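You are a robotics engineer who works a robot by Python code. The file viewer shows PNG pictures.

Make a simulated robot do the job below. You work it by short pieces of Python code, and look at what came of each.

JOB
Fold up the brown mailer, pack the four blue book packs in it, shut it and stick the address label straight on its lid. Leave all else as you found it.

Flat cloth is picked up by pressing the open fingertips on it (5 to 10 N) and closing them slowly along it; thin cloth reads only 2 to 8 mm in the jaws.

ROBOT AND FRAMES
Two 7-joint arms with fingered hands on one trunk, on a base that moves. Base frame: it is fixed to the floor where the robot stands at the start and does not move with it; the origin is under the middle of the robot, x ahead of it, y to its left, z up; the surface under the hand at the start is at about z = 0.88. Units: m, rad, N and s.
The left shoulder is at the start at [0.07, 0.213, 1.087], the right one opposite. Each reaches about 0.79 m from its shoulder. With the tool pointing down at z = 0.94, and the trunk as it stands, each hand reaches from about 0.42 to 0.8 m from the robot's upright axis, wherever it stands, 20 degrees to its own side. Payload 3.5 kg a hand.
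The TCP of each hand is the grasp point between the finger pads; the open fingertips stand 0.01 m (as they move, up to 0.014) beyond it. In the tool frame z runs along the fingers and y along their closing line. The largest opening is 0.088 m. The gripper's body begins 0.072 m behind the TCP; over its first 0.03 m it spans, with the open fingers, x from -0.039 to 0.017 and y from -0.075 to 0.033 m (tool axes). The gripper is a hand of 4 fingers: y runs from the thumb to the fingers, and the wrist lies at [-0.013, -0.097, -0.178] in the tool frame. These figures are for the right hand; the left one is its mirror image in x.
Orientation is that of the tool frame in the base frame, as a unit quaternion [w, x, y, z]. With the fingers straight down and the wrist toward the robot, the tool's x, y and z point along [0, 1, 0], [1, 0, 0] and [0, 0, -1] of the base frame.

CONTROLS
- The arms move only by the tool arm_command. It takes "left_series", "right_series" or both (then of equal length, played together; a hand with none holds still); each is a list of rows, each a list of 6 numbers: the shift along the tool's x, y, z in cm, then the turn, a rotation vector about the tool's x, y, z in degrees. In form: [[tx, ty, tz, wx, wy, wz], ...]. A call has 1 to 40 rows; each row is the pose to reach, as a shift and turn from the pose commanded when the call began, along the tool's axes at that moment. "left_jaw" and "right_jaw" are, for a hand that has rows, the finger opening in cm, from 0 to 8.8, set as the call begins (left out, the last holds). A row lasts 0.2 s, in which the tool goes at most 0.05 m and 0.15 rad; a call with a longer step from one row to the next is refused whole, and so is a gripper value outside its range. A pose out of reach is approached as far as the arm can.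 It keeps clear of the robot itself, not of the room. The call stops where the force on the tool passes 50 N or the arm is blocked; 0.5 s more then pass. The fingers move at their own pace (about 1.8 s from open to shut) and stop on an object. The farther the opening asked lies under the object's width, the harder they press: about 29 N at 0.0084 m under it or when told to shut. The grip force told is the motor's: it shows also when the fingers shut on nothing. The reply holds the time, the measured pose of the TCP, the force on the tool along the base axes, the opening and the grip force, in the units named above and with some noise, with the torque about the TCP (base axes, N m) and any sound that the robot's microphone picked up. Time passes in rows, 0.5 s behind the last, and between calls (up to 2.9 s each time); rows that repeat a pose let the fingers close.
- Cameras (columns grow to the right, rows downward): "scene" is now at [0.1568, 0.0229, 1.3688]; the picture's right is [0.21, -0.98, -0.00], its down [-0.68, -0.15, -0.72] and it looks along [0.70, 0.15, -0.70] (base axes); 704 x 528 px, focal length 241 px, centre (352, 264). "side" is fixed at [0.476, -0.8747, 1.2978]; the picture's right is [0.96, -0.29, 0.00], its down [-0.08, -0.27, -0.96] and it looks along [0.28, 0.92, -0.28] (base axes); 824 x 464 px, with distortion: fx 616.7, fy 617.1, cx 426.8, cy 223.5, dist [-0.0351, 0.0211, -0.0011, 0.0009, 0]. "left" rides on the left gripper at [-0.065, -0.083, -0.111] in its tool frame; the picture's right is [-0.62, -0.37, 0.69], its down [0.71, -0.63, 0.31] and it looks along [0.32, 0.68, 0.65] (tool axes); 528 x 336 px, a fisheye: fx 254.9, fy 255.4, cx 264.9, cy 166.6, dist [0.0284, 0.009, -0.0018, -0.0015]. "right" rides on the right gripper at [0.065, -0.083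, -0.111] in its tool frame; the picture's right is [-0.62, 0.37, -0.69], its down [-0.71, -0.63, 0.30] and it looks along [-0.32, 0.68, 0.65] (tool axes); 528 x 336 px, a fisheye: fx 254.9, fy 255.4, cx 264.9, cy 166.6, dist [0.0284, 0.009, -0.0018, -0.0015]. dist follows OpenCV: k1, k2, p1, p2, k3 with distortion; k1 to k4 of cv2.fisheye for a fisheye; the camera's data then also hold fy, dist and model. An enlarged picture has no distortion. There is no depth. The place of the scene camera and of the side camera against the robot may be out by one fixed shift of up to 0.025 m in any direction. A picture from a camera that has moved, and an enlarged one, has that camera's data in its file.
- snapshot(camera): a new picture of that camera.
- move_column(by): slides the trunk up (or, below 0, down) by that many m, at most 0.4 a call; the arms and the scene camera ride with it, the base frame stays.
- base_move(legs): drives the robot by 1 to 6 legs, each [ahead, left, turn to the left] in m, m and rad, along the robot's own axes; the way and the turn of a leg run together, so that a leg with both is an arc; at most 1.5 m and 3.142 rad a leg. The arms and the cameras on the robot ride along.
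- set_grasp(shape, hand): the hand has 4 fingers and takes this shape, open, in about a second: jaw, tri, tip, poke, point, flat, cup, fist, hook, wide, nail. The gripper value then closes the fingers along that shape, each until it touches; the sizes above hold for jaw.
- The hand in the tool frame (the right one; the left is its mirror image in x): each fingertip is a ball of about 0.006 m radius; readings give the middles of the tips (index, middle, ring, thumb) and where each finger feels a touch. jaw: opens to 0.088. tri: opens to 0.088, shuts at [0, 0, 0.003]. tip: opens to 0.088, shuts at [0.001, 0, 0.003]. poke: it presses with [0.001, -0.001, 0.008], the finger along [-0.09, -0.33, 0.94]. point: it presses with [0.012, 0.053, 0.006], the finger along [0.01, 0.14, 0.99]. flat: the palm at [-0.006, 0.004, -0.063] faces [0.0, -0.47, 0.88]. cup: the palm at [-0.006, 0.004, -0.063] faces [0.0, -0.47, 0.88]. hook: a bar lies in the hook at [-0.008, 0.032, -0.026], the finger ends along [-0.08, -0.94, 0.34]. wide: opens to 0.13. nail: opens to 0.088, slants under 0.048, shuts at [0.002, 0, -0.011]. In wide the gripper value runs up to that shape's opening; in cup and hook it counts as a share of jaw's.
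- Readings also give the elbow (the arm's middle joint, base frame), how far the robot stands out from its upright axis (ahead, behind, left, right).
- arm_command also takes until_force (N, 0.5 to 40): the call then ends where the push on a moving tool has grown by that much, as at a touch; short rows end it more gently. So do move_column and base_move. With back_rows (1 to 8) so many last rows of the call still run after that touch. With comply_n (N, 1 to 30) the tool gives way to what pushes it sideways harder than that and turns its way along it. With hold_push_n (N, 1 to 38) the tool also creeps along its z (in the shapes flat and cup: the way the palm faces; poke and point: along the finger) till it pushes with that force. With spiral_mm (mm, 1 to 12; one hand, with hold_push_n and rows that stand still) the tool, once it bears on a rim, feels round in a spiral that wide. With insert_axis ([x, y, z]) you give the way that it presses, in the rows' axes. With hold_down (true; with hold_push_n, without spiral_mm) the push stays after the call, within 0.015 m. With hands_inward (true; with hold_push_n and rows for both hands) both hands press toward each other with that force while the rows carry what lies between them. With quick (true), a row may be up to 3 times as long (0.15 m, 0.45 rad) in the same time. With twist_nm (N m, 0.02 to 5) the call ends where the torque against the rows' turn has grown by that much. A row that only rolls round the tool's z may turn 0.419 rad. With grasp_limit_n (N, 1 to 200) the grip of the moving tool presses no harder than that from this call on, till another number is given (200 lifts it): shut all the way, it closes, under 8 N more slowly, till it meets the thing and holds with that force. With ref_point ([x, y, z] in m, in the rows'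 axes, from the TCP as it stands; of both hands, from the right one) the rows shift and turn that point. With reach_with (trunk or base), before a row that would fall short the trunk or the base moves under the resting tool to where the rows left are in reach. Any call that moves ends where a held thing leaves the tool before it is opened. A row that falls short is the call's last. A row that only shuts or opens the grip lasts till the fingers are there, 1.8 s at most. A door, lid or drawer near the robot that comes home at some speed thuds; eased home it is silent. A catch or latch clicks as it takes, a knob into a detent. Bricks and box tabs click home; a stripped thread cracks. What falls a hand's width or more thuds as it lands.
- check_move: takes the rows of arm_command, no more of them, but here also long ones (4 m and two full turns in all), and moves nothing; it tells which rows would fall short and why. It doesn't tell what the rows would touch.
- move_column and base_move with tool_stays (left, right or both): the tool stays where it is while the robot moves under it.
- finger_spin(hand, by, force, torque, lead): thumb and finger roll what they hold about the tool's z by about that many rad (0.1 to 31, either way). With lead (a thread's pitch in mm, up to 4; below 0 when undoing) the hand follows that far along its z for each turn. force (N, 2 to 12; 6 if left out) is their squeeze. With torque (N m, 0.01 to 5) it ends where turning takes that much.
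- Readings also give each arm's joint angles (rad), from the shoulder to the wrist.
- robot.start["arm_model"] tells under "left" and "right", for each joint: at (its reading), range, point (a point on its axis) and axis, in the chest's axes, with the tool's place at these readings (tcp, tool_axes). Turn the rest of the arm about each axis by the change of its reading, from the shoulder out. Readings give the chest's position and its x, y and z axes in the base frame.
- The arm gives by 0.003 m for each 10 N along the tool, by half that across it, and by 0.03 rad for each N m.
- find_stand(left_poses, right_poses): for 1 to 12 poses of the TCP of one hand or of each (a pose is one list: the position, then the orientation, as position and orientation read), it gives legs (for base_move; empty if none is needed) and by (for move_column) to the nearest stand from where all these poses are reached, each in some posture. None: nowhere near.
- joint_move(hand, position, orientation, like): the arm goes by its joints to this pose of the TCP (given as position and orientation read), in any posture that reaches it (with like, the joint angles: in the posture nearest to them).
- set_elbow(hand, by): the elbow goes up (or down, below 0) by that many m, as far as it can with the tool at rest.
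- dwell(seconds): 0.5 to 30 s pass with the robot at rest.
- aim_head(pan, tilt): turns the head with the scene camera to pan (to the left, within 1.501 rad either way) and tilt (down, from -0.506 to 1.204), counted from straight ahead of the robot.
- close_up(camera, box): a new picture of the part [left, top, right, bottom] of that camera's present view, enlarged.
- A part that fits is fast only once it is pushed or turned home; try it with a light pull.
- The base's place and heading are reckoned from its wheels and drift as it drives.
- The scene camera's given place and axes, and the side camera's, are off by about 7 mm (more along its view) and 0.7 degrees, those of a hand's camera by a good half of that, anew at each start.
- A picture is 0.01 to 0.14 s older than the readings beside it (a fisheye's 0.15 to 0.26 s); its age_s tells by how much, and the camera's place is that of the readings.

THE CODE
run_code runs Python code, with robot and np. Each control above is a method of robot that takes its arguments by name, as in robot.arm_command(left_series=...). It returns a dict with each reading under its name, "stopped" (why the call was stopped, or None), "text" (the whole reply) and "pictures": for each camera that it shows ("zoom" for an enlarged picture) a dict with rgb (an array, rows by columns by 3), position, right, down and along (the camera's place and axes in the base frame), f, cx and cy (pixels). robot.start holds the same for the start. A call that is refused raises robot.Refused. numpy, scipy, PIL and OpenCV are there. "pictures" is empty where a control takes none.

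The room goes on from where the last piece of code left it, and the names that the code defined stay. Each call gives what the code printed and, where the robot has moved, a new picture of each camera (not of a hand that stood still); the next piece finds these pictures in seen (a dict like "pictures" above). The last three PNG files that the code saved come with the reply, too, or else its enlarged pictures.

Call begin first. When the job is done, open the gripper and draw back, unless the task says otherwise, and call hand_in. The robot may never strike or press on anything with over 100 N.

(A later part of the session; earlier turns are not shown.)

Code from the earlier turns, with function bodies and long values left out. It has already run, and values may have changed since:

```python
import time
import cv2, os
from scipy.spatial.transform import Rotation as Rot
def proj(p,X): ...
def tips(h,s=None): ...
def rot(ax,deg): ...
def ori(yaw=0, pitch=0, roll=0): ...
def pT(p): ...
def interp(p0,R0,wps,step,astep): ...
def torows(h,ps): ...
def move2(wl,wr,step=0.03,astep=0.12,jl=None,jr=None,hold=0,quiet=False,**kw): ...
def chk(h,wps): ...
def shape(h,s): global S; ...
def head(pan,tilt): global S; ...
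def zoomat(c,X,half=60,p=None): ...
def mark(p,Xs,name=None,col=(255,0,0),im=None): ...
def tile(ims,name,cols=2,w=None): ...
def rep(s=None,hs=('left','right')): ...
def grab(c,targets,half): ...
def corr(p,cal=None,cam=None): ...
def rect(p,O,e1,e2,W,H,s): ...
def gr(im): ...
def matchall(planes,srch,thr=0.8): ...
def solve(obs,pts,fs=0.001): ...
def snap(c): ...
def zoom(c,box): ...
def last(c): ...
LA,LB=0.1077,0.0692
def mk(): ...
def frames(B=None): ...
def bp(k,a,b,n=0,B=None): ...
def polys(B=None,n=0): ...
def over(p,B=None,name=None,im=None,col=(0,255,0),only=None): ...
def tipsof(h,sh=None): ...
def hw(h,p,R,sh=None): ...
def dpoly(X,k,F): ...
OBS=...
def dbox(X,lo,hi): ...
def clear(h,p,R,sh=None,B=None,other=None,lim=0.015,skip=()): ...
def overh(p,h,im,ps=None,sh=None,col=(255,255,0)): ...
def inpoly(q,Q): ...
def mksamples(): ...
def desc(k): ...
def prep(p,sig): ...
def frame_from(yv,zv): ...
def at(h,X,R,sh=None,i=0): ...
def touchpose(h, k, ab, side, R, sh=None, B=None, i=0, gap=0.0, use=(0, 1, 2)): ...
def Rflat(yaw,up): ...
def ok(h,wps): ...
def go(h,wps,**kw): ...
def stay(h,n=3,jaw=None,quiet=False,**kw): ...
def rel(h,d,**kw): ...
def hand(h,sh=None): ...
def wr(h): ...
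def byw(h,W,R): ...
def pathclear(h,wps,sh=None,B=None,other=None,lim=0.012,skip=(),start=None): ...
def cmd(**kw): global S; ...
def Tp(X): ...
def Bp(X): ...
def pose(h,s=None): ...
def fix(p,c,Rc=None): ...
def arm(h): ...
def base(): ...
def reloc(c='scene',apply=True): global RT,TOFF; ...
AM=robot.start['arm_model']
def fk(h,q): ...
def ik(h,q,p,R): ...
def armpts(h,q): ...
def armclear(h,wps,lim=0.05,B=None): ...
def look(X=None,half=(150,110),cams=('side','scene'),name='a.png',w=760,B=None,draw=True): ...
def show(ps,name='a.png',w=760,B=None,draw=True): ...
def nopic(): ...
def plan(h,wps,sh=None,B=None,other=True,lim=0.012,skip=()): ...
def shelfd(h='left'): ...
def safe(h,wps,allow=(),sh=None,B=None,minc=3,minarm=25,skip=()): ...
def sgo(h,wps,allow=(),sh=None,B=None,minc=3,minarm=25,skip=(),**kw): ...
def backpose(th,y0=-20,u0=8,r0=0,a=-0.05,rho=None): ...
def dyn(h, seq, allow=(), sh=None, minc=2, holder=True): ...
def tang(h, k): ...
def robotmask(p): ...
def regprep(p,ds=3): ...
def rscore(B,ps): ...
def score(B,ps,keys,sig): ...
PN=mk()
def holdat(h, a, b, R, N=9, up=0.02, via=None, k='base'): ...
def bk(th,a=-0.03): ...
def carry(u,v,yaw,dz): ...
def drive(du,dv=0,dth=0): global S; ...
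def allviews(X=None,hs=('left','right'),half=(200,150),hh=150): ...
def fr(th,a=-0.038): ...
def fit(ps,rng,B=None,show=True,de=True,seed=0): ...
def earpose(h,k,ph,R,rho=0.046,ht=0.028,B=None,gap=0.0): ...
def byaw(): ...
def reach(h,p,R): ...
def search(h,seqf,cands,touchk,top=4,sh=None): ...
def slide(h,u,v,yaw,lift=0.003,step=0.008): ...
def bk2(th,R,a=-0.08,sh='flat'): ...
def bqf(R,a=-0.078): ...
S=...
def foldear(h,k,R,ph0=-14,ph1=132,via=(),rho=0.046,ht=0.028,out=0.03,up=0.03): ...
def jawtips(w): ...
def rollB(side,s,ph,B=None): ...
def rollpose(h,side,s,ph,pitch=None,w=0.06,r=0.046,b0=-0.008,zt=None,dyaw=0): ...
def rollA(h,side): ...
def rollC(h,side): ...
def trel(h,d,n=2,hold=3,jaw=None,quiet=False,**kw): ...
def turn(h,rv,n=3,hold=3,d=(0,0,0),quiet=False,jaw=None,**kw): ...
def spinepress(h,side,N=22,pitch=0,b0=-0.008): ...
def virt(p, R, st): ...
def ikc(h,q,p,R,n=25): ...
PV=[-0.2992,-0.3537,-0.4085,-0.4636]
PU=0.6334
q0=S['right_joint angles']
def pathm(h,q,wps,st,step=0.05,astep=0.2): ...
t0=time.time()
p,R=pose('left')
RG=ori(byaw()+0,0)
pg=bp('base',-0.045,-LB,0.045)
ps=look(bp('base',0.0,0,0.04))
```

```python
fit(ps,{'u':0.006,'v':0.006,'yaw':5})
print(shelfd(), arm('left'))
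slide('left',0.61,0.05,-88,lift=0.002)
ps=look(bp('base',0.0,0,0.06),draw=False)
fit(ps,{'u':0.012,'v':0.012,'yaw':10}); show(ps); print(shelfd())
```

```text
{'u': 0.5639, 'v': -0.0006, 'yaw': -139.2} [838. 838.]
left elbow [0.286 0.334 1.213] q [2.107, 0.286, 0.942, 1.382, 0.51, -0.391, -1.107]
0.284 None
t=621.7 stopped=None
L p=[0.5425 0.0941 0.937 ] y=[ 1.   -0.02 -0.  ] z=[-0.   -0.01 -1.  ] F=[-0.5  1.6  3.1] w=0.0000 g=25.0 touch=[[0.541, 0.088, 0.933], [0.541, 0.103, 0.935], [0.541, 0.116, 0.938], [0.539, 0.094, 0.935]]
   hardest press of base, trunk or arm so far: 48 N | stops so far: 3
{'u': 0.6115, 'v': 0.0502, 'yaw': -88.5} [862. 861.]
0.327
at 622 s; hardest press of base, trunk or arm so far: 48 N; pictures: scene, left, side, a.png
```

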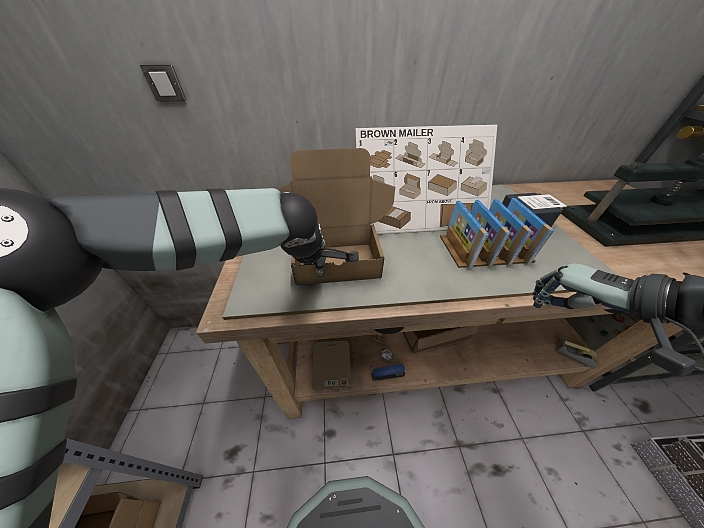

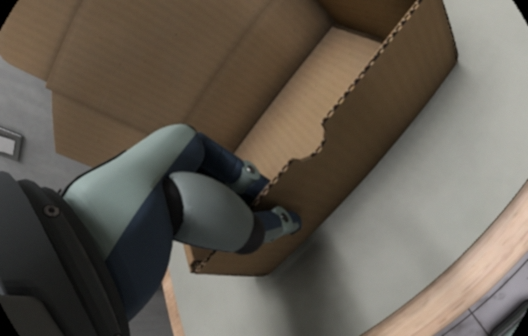

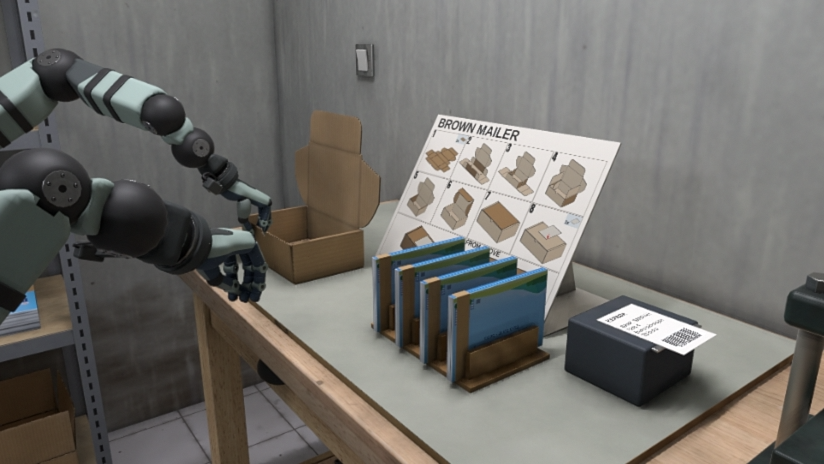

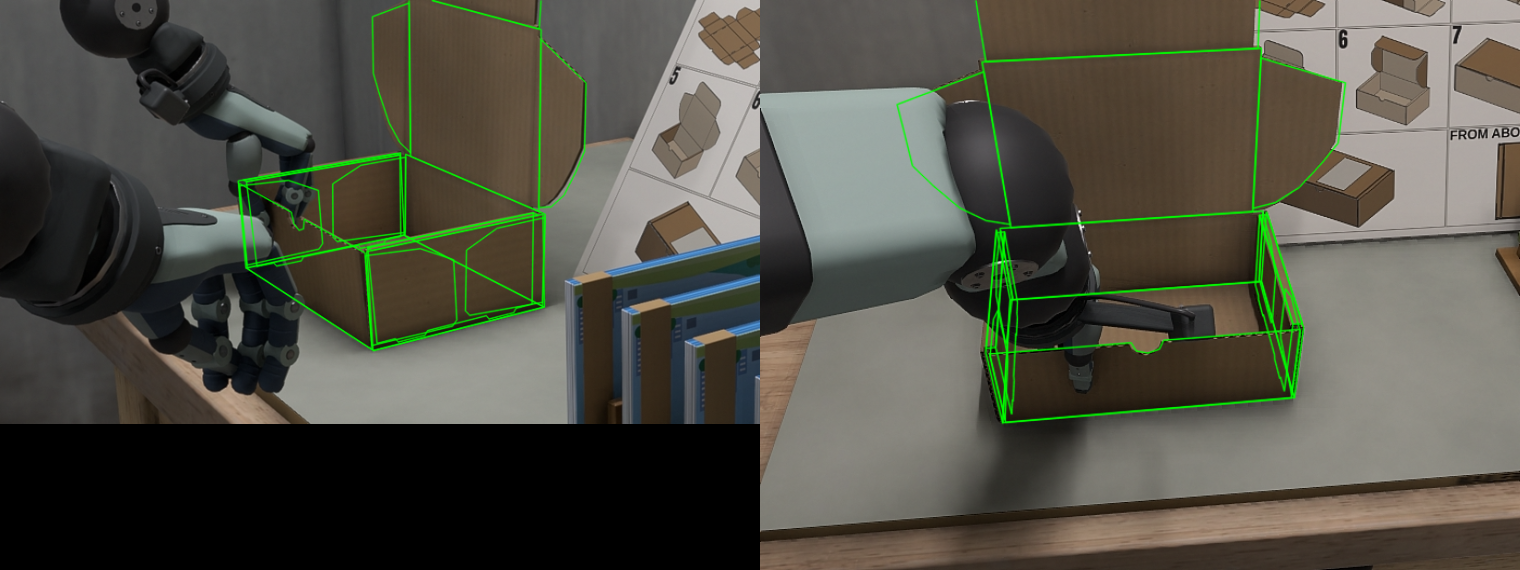

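```python
try:
    slide('left',0.62,0.06,-57,lift=0.001)
except RuntimeError as e: print(e)
arm('left')
stay('left',4,jaw=0.035,quiet=True)
p,R=pose('left')
sgo('left',[(p+[0,0,0.07],R),((0.47,0.27,1.05),ori(-30,5))],allow=('front',),quiet=True)
ps=look(bp('base',0.0,0,0.06),draw=False)
fit(ps,{'u':0.012,'v':0.012,'yaw':10}); fit(ps,{'front':4,'back':5,'sP':4,'sN':4,'lid':6,'tuck':6,'wP':6,'wN':6}); show(ps); print(shelfd())
```

```text
t=624.8 stopped=None
L p=[0.5386 0.0616 0.9374] y=[ 0.86  0.51 -0.  ] z=[ 0.   -0.01 -1.  ] F=[ 0.6 -1.2  0.6] w=0.0000 g=24.6 touch=[[0.54, 0.056, 0.933], [0.534, 0.068, 0.934], [0.526, 0.081, 0.937], [0.536, 0.059, 0.935]]
   hardest press of base, trunk or arm so far: 48 N | stops so far: 3
left elbow [0.273 0.177 1.218] q [2.178, -0.244, 0.92, 1.194, 1.265, -0.223, 0.302]
 plan left {'front': (12, 'tip3', 0)} {}
{'u': 0.6195, 'v': 0.0581, 'yaw': -59.2} [1217. 1217.]
{'front': 89.0, 'back': 84.9, 'sP': 90.9, 'sN': 89.6, 'lid': 3.4, 'tuck': 0.1, 'wP': 4.6, 'wN': 2.4} [1064. 1065.]
0.136
at 630 s; hardest press of base, trunk or arm so far: 48 N; pictures: scene, left, side, a.png
```

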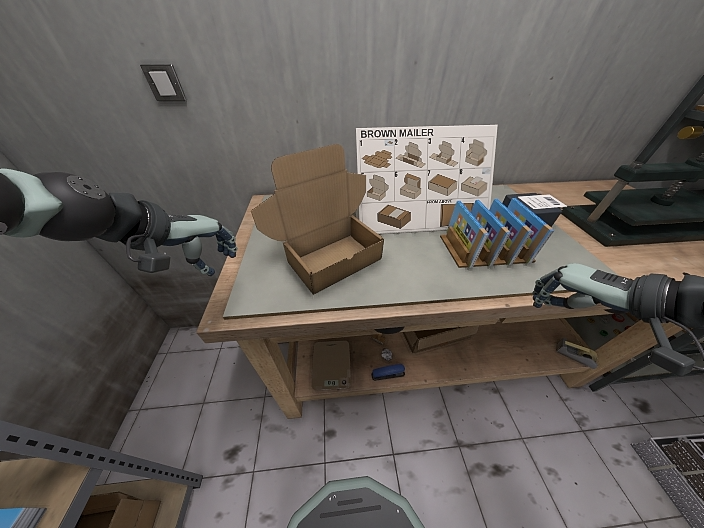

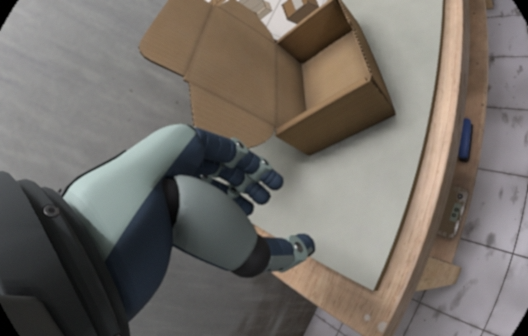

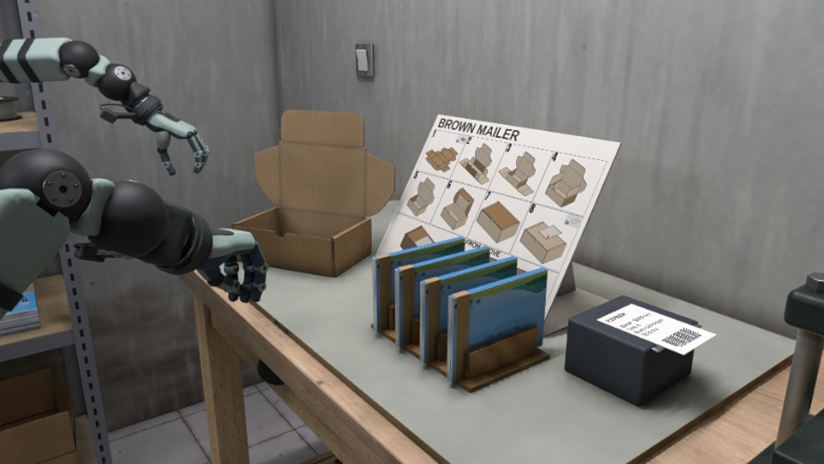

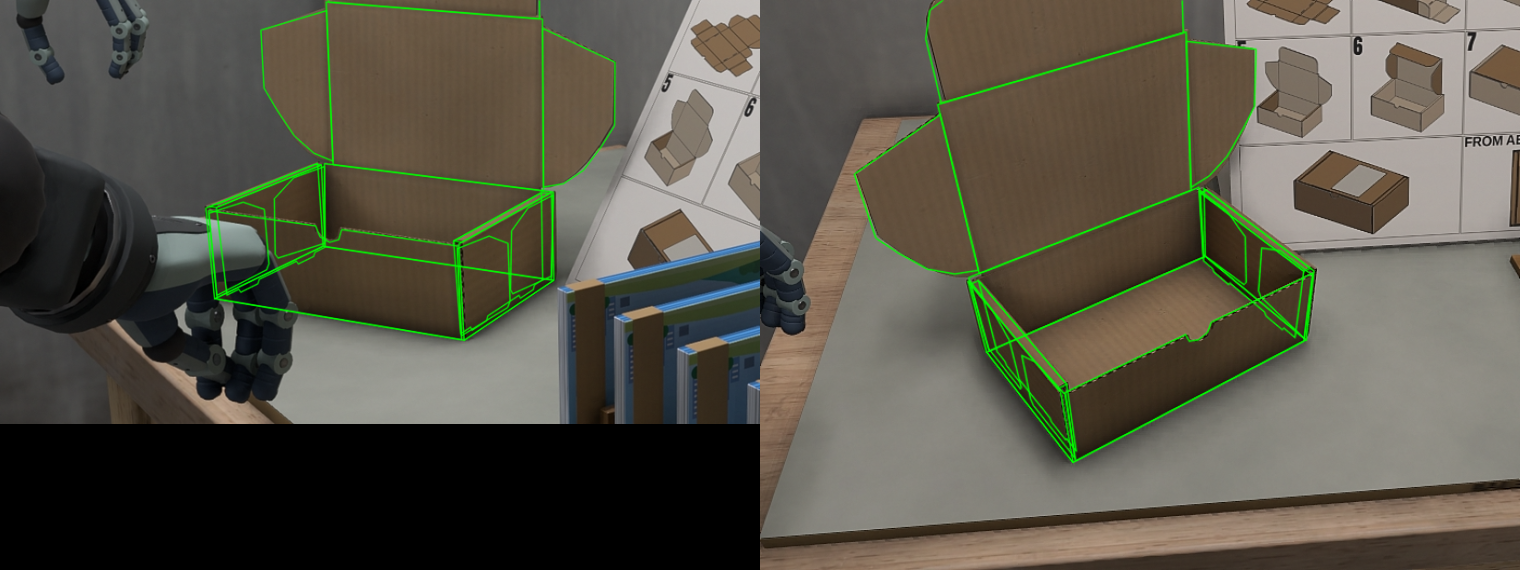

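```python
z1=zoomat('side',bp('base',-0.1,0,0.03),half=60); z2=zoomat('scene',bp('base',0.1,0,0.02),half=28)
tile([z1['rgb'],z2['rgb']],'a.png',w=760)
S=robot.move_column(by=0.08); rep(hs=())
drive(0,-0.11,0)
S=robot.base_move(legs=[[0.17,0,0]],tool_stays='left'); rep()
print(base()); head(-0.15,0.85)
reloc()
print(base(), shelfd()); arm('left'); arm('right')
ps=look(bp('base',0.0,0,0.06),name='b.png')
```

```text
t=631.5 stopped=None
   hardest press of base, trunk or arm so far: 48 N | stops so far: 3
t=633.4 stopped=None
   hardest press of base, trunk or arm so far: 48 N | stops so far: 3
t=637.3 stopped=None
L p=[0.4769 0.1523 1.1283] y=[ 0.86 -0.5   0.09] z=[ 0.08 -0.04 -1.  ] F=[ 0.8 -0.5 -0.3] w=0.0358 g=0.1
R p=[ 0.5357 -0.4133  1.0839] y=[0.82 0.46 0.34] z=[ 0.29  0.17 -0.94] F=[-0.   0.4  0.2] w=0.0001 g=28.7
   hardest press of base, trunk or arm so far: 48 N | stops so far: 3
(array([ 0.1375, -0.0587]), np.float64(0.26004948313685))
reloc n 88 d [-0.0042  0.0014 -0.0149] med px 0.08
(array([ 0.1331, -0.0572]), np.float64(0.2451510400948386)) 0.184
left elbow [0.231 0.437 1.269] q [2.981, 1.26, 1.061, 2.512, 1.168, -0.398, -0.667]
right elbow [ 0.182 -0.56   1.11 ] q [2.543, 1.84, 1.318, 2.178, 1.267, -0.267, -1.527]
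at 638 s; hardest press of base, trunk or arm so far: 48 N; pictures: scene, right, left, side, a.png, b.png
```

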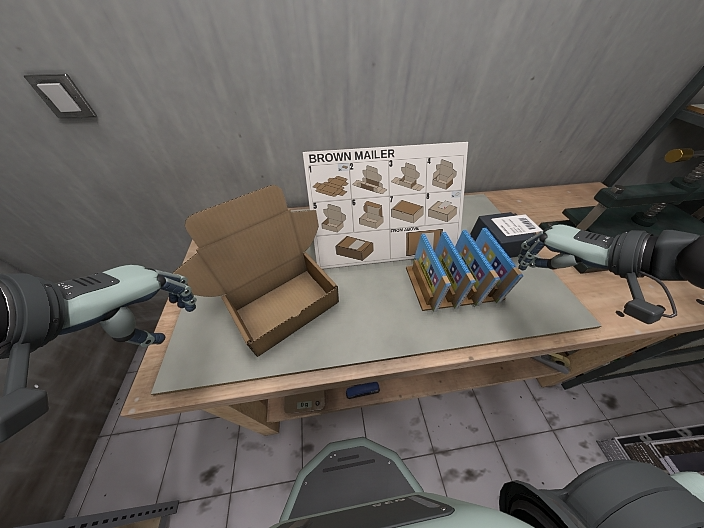

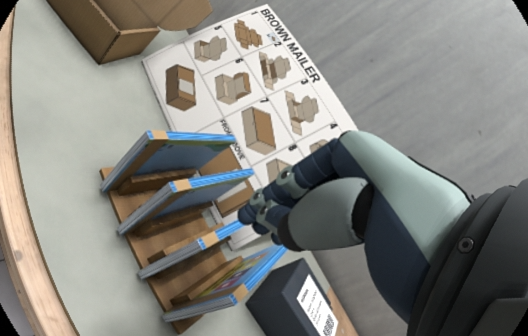

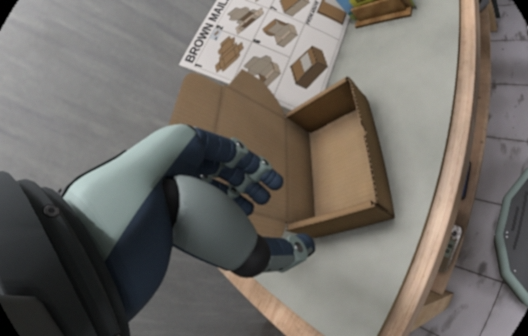

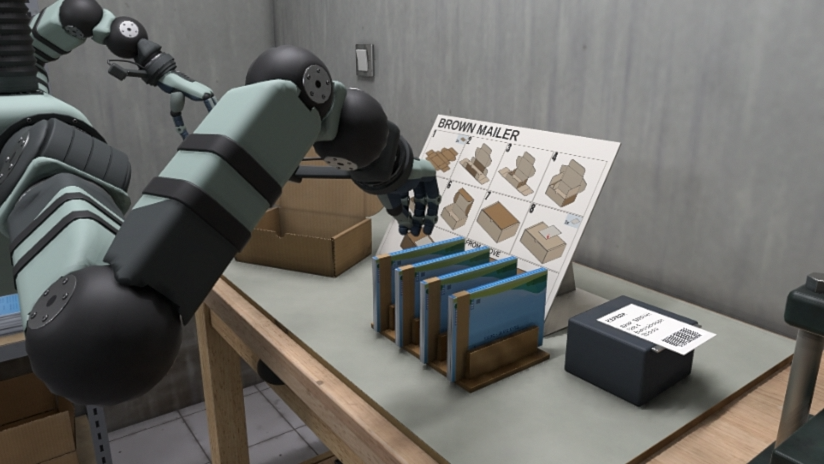

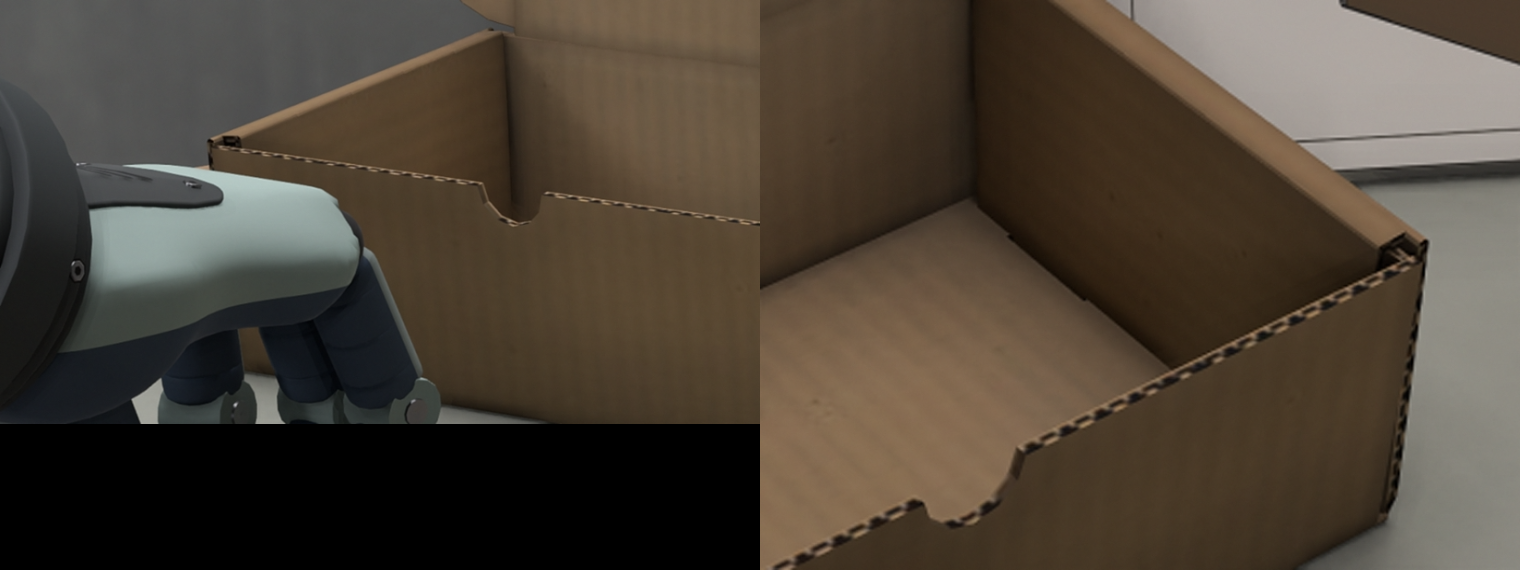

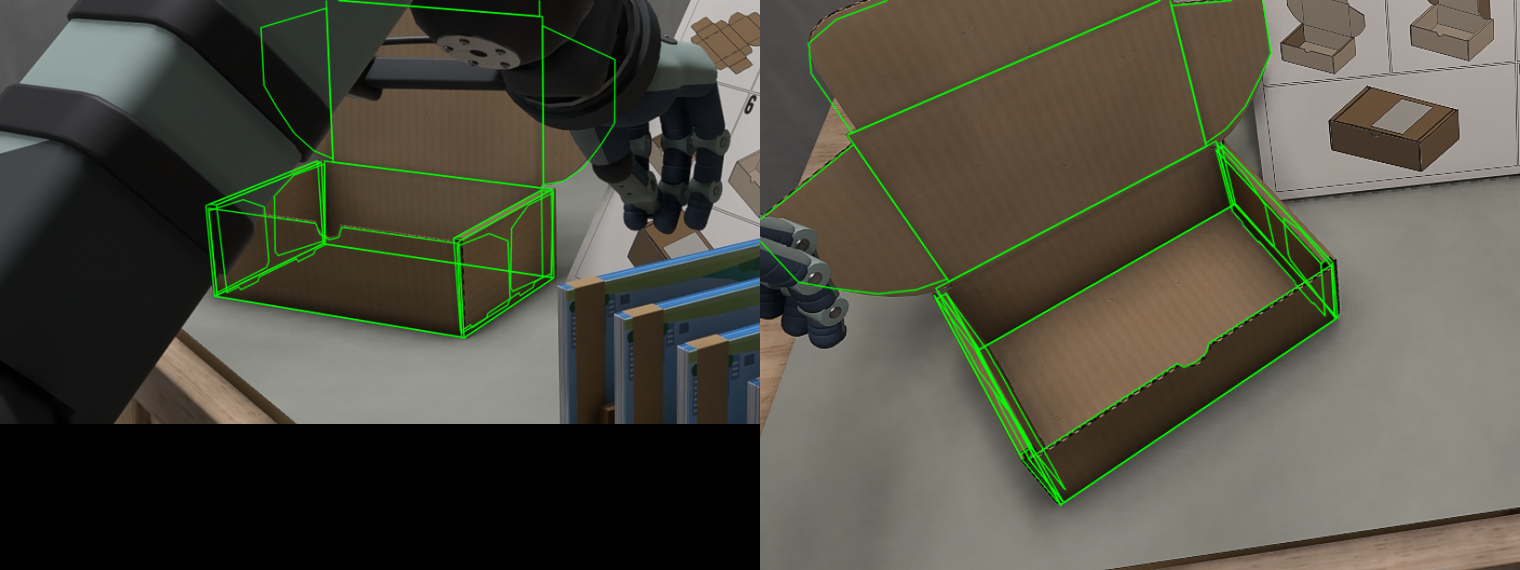

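```python
def pose2(h,b,n,pitch,a=0.0):
    return bp('base',a,b,n), ori(byaw(),pitch)
def hand2(b,n,pitch,w):
    p,R=pose2('right',b,n,pitch); X,r,lab=hw('right',p,R,jawtips(w)); Rb_,tb=frames()['base']; Y=(X-tb)@Rb_
    return Y,r,lab
def packrect(th,fl,bpv=None):
    t=np.radians(th); pv=np.array([0.0677-0.01*np.sin(t) if bpv is None else bpv,fl]); e=np.array([-np.cos(t),np.sin(t)]); m=np.array([np.sin(t),np.cos(t)])
    return pv,e,m
def dpack(Y,r,th,fl,bpv=None):
    pv,e,m=packrect(th,fl,bpv); s=(Y[:,1:]-pv)@e; t=(Y[:,1:]-pv)@m
    return np.hypot(np.maximum(0,np.maximum(-s,s-0.11)),np.maximum(0,np.maximum(-t,t-0.01)))-r,t
def draw2(stages,fl,name):
    ims=[]
    for b_,n_,pt,w_ in stages:
        Y,r,lab=hand2(b_,n_,pt,w_); im=np.full((420,420,3),255,np.uint8); f=lambda q:(int(240+q[0]*1800),int(400-q[1]*1800))
        th_=np.array([l in('thumb','tip3') for l in lab]); fg=np.array([l in('f0','f1','f2','tip0','tip1','tip2') for l in lab])
        th=0
        for t_ in np.arange(60,0,-0.5):
            d,t=dpack(Y,r,t_,fl)
            if (d[th_ & (t<0.006)]<0).any(): th=t_; break
        d,t=dpack(Y,r,th,fl)
        for y,rr in zip(Y,r): cv2.circle(im,f(y[1:]),int(rr*1800),(0,0,255),1)
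        pv,e,m=packrect(th,fl); cv2.polylines(im,[np.array([f(q) for q in(pv,pv+e*.11,pv+e*.11+m*.01,pv+m*.01)])],True,(255,0,0),1)
        cv2.polylines(im,[np.array([f(q) for q in((-.0677,.07),(-.0677,0.0015),(.0677,0.0015),(.074,.07),(.078,.2))])],False,(0,120,0),2)
        print((b_,n_,pt,w_),'theta',th,'finger-pack',(d[fg].min()*1000).round(1),clear('right',*pose2('right',b_,n_,pt),jawtips(w_),lim=0.008)[:3])
        ims.append(im)
    tile(ims,name,cols=4)
fl=0.0015
def grip0(fl,pt=35,d=0.09):
    pv,e,m=packrect(90-pt,fl,0.057); q=pv+e*d+m*0.005; return (round(q[0],4),round(q[1],4),pt,0.01)
ST=[grip0(fl),(0.003,0.072,26,0.03),(0.002,0.060,16,0.048),(0.001,0.048,8,0.064),(-0.002,0.037,3,0.076),(-0.006,0.029,0,0.082),(-0.008,0.025,0,0.086)]
draw2(ST,fl,'a.png')
```

```text
(np.float64(0.0095), np.float64(0.0781), 35, 0.01) theta 55.0 finger-pack -2.6 []
(0.003, 0.072, 26, 0.03) theta 44.0 finger-pack 12.7 []
(0.002, 0.06, 16, 0.048) theta 37.5 finger-pack 15.8 []
(0.001, 0.048, 8, 0.064) theta 31.0 finger-pack 13.1 []
(-0.002, 0.037, 3, 0.076) theta 23.5 finger-pack 6.6 []
(-0.006, 0.029, 0, 0.082) theta 0 finger-pack 7.7 [(5, 'front', 'tip3')]
(-0.008, 0.025, 0, 0.086) theta 0 finger-pack 3.7 [(1, 'front', 'tip3'), (6, 'front', 'thumb')]
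at 638 s; hardest press of base, trunk or arm so far: 48 N; pictures: a.png
```

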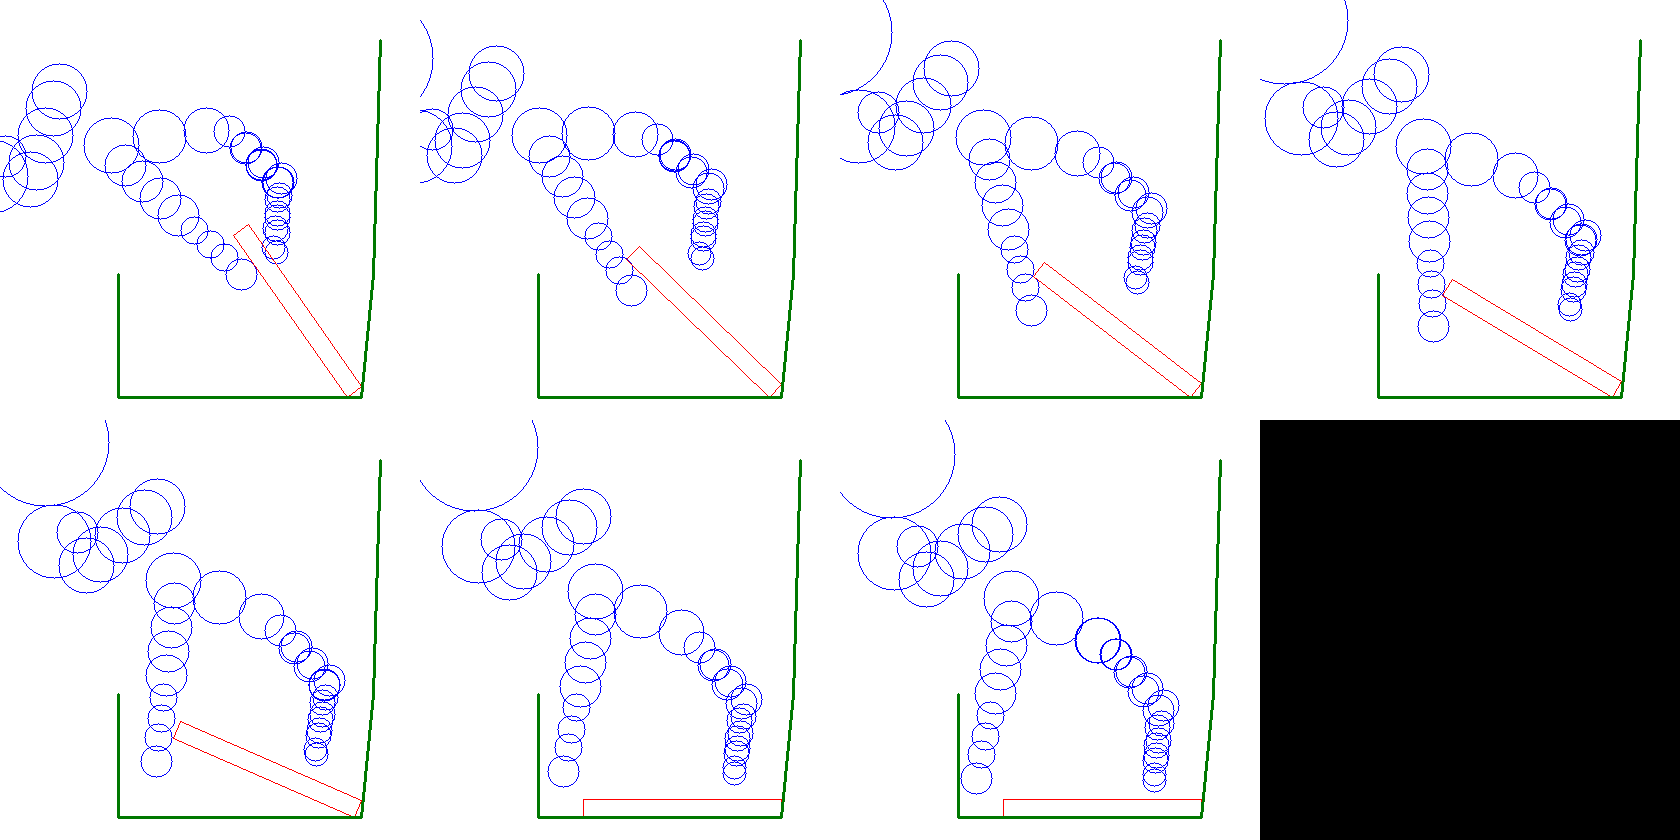

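```python
def stages(fl):
    return [(b_,n_+fl-0.0015,pt,w_) for b_,n_,pt,w_ in [(0.003,0.070,28,0.03),(0.004,0.056,20,0.05),(0.003,0.042,14,0.066),(-0.001,0.031,11,0.074),(-0.005,0.024,9,0.076),(-0.009,0.022,7,0.076)]]
draw2([grip0(fl)]+stages(fl),fl,'a.png')
```

```text
(np.float64(0.0095), np.float64(0.0781), 35, 0.01) theta 55.0 finger-pack -2.6 []
(0.003, 0.07, 28, 0.03) theta 43.0 finger-pack 12.9 []
(0.004, 0.056, 20, 0.05) theta 37.5 finger-pack 16.1 []
(0.003, 0.042, 14, 0.066) theta 31.0 finger-pack 12.8 []
(-0.001, 0.031, 11, 0.074) theta 24.0 finger-pack 6.2 []
(-0.005, 0.024, 9, 0.076) theta 15.0 finger-pack 2.0 [(5, 'base', 'tip3'), (8, 'mat', 'tip3')]
(-0.009, 0.022, 7, 0.076) theta 0 finger-pack 6.1 [(4, 'base', 'tip3'), (6, 'front', 'thumb'), (6, 'front', 'tip3')]
at 638 s; hardest press of base, trunk or arm so far: 48 N; pictures: a.png
```

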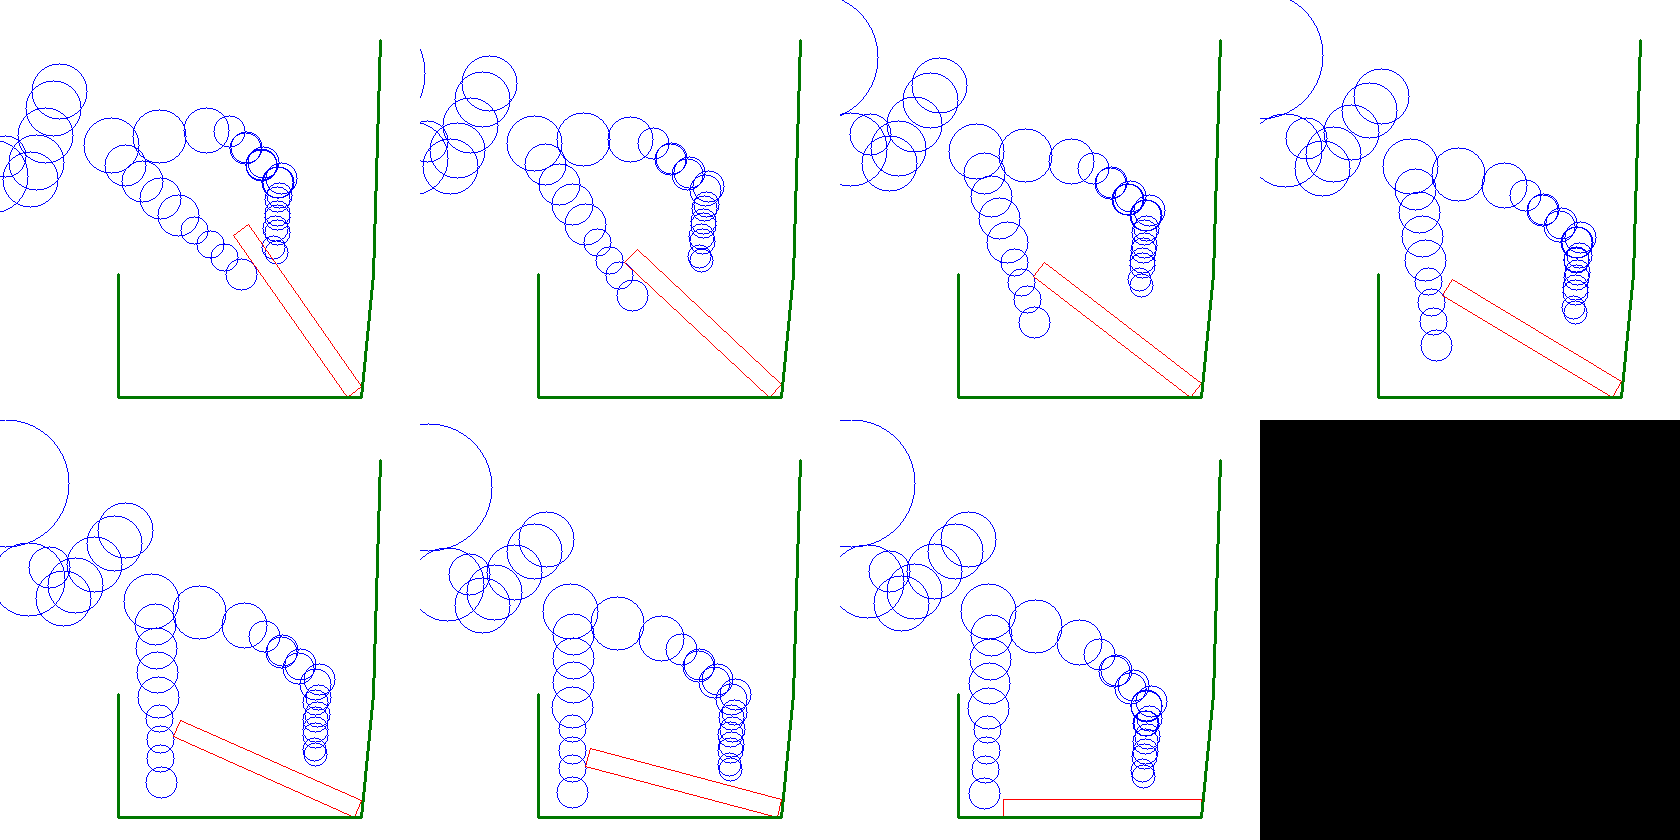

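```python
OBS['disp']=([0.63,-0.70,0.89],[0.78,-0.54,0.98])
OBS['rack']=([0.55,-0.50,0.89],[0.72,-0.27,0.962])
for i in range(4): OBS['pk%d'%i]=([0.5535,PV[i]-0.005,0.90],[0.7133,PV[i]+0.005,1.0107])
sgo('left',[((0.55,0.31,1.13),ori(-25,10))],quiet=True); print(shelfd())
def topick(i):
    R=ori(90); p,R0=pose('right')
    sgo('right',[((p[0],p[1],max(p[2],1.09)),R0),((PU,PV[i],1.08),R),((PU,PV[i],1.035),R)],jaw=0.036,hold=3,quiet=True)
    sgo('right',[((PU,PV[i],0.9915),R)],step=0.015,hold=3)
topick(0); arm('right'); print(tips('right'))
ps=look([PU,PV[0],1.0],half=(110,60),draw=False)
```

```text
0.163
 plan right {'pk0': (10, 'tip3', 3)} {}
t=645.2 stopped=None
R p=[ 0.633  -0.2983  0.9897] y=[0.01 1.   0.01] z=[-0.    0.01 -1.  ] F=[-0.   0.2 -0.9] w=0.0346 g=0.0 mF=[0.18 0.19 0.  ]
   hardest press of base, trunk or arm so far: 48 N | stops so far: 3
right elbow [ 0.394 -0.477  1.245] q [2.089, 0.874, 1.002, 1.471, 0.953, -0.857, -2.314]
[[ 0.6282 -0.2741  0.9866]
 [ 0.6423 -0.2746  0.9862]
 [ 0.6557 -0.2746  0.9895]
 [ 0.634  -0.3223  0.9867]]
at 645 s; hardest press of base, trunk or arm so far: 48 N; pictures: scene, right, left, side, a.png
```

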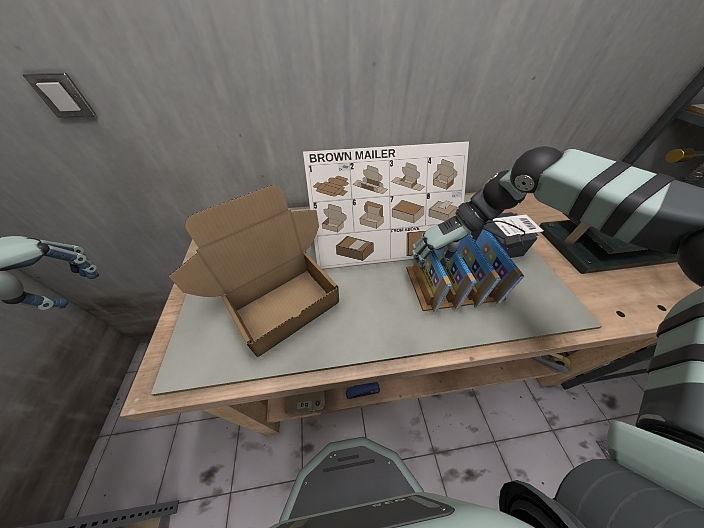

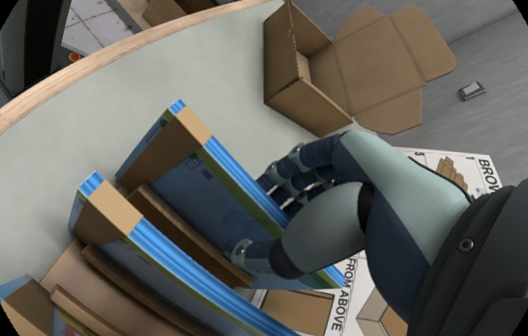

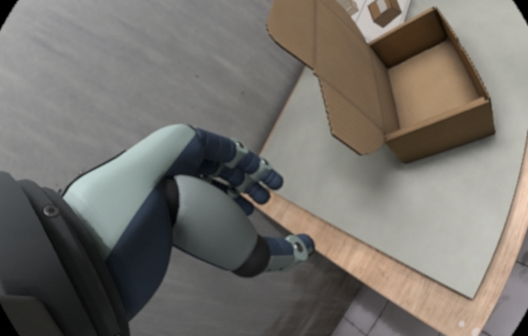

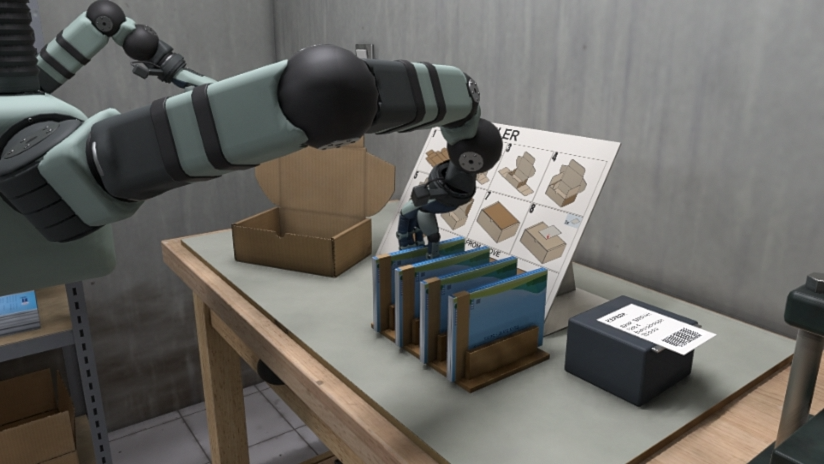

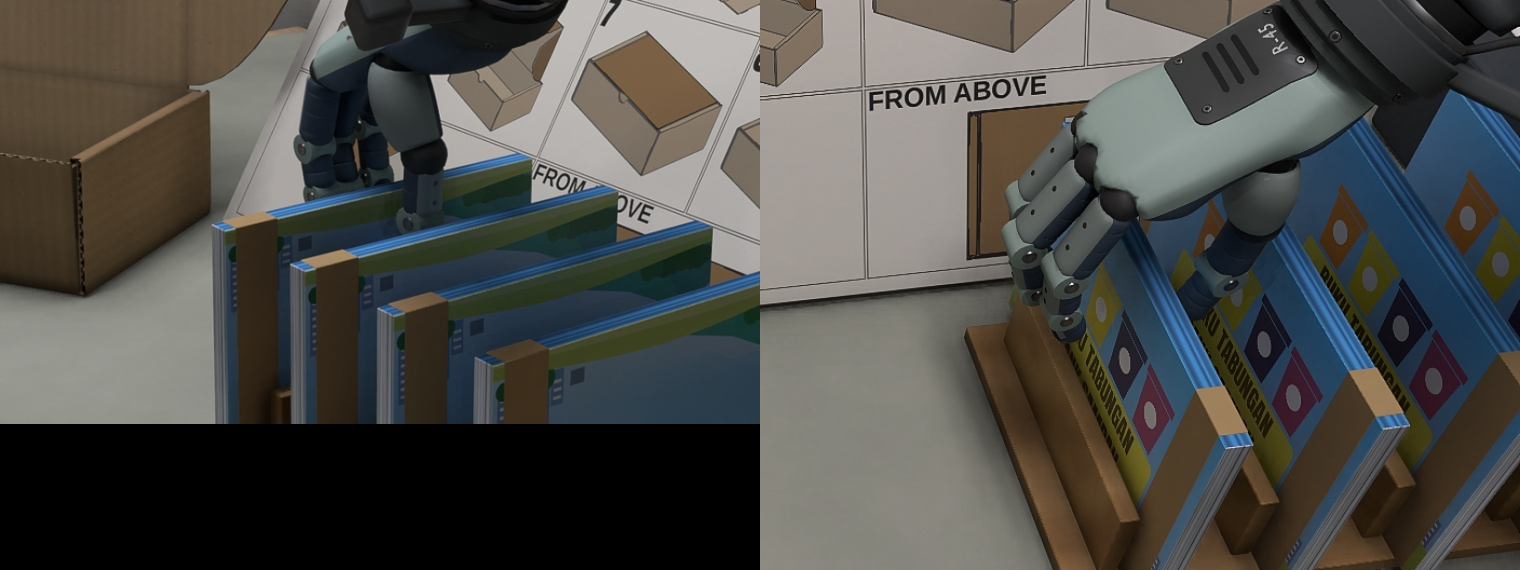

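```python
stay('right',7,jaw=0.0,grasp_limit_n=25)
pg,Rg=pose('right')
PK=(Rg.T@(np.array([PU,PV[0],0.9555])-pg), Rg.T)   # pack centre and axes (u,v,z at rest) in the tool frame
print(PK[0])
trel('right',[0,0,0.015],n=4,hold=4)
print(S['right_torque'] if 'right_torque' in S else [k for k in S if 'right' in k])
ps=look([PU,PV[0],0.98],half=(110,60),draw=False)
```

```text
t=647.8 stopped=None
R p=[ 0.633  -0.2983  0.9896] y=[0.   1.   0.01] z=[-0.    0.01 -1.  ] F=[-0.7  0.5 -0.5] w=0.0026 g=24.8 mF=[0.08 0.17 0.01] touch=[[0.629, -0.296, 0.986], [0.644, -0.296, 0.987], [0.655, -0.296, 0.99], [0.632, -0.306, 0.987]]
   hardest press of base, trunk or arm so far: 48 N | stops so far: 3
[-0.0005 -0.0011  0.0341]
t=649.7 stopped=None
R p=[ 0.6349 -0.2983  1.0058] y=[0.   1.   0.01] z=[-0.    0.01 -1.  ] F=[-0.3 -1.5 -1.1] w=0.0015 g=24.9 mF=[-0.19  0.2  -1.16] touch=[[0.63, -0.296, 1.003], [0.647, -0.296, 1.003], [0.659, -0.296, 1.006], [0.635, -0.307, 1.004]]
   hardest press of base, trunk or arm so far: 48 N | stops so far: 3
['right_position', 'right_orientation', 'right_wrist_force', 'right_mean force', 'right_wrist_torque', 'right_grip_width', 'right_grip_force', 'right_shape', 'right_fingertips', 'right_touch', 'right_joint angles', 'right_elbow', "right joints allow a turn about the tool's z of"]
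at 650 s; hardest press of base, trunk or arm so far: 48 N; pictures: scene, right, side, a.png
```

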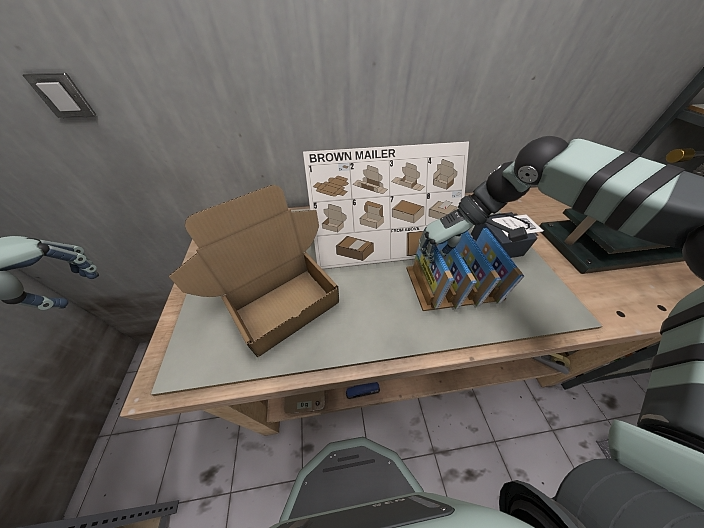

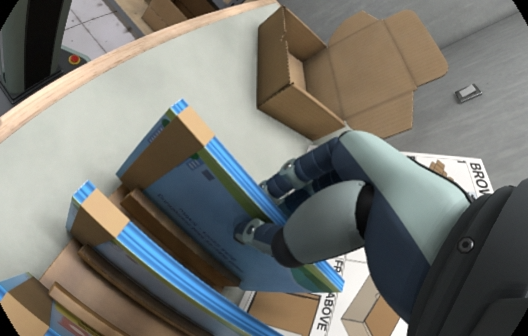

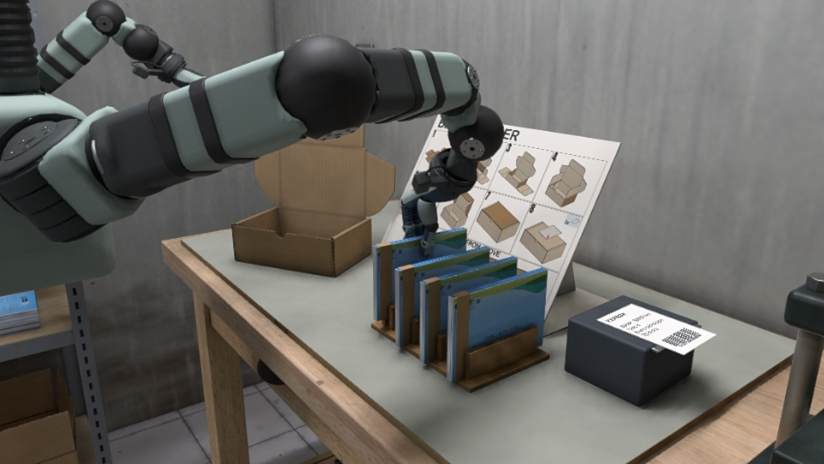

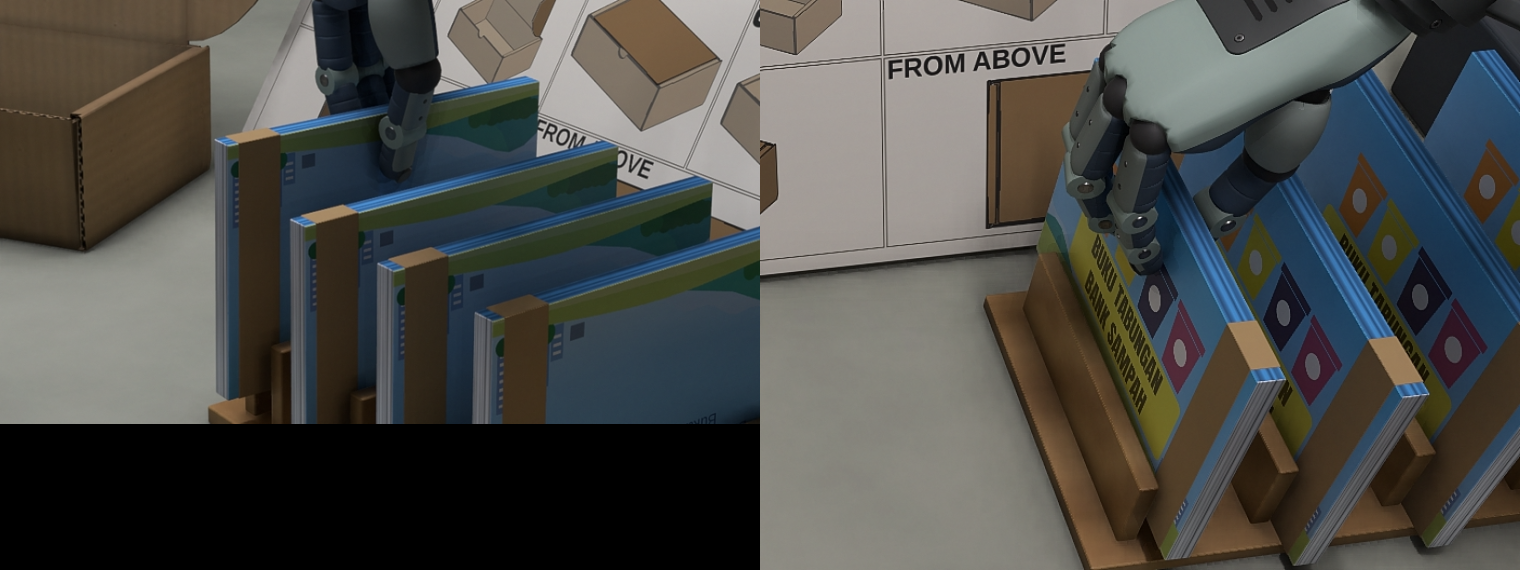

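```python
def packpts(p,R,dense=False):
    g=[np.linspace(-1,1,9 if dense else 2),[-1,1],np.linspace(-1,1,7 if dense else 2)]
    L=np.array([[x*0.08,y*0.005,z*0.055] for x in g[0] for y in g[1] for z in g[2]])
    return (L@PK[1].T+PK[0])@R.T+p
def packclear(wps,skip=()):
    F=frames(); best={}
    for p,R in interp(*pose('right'),[(np.array(p,float),R) for p,R in wps],0.01,0.05):
        X=packpts(p,R,True)
        for k in list(PN)+list(OBS):
            if k in skip: continue
            d=(dpoly(X,k,F) if k in PN else dbox(X,*OBS[k])).min()
            if d<0.015: best[k]=min(best.get(k,99),round(float(d)*1000))
    return best
ED=[(0,1),(0,2),(0,4),(1,3),(1,5),(2,3),(2,6),(3,7),(4,5),(4,6),(5,7),(6,7)]
def showpk(ps,X,name='a.png'):
    ims=[]
    for q in ps:
        im=np.ascontiguousarray(q['rgb']).copy(); uv=proj(q,X)
        for i,j in ED: cv2.line(im,tuple(np.round(uv[i]).astype(int)),tuple(np.round(uv[j]).astype(int)),(255,0,0),1)
        ims.append(im)
    tile(ims,name,w=760)
def carrypk(i):
    OBS.pop('pk%d'%i,None); p,R=pose('right')
    sgo('right',[((p[0],p[1],1.115),R)],step=0.012,quiet=True)
    w=[((0.60,-0.22,1.115),ori(65)),pose2('right',-0.005,0.195,15)]
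    pc=packclear(w); print(pc); assert all(v>8 for v in pc.values())
    sgo('right',w,step=0.02,astep=0.08,hold=3)
carrypk(0)
ps=look(bp('base',0,0,0.1),draw=False); showpk(ps,packpts(*pose('right')))
```

```text
{}
t=657.4 stopped=None
R p=[0.6141 0.0551 1.0877] y=[0.83 0.5  0.26] z=[ 0.23  0.13 -0.97] F=[-0.3 -0.2 -1.4] w=0.0026 g=24.9 mF=[ 0.58  0.12 -0.46] touch=[[0.614, 0.061, 1.085], [0.619, 0.05, 1.085], [0.627, 0.036, 1.088], [0.608, 0.052, 1.084]]
   hardest press of base, trunk or arm so far: 48 N | stops so far: 3
at 657 s; hardest press of base, trunk or arm so far: 48 N; pictures: scene, right, side, a.png
```

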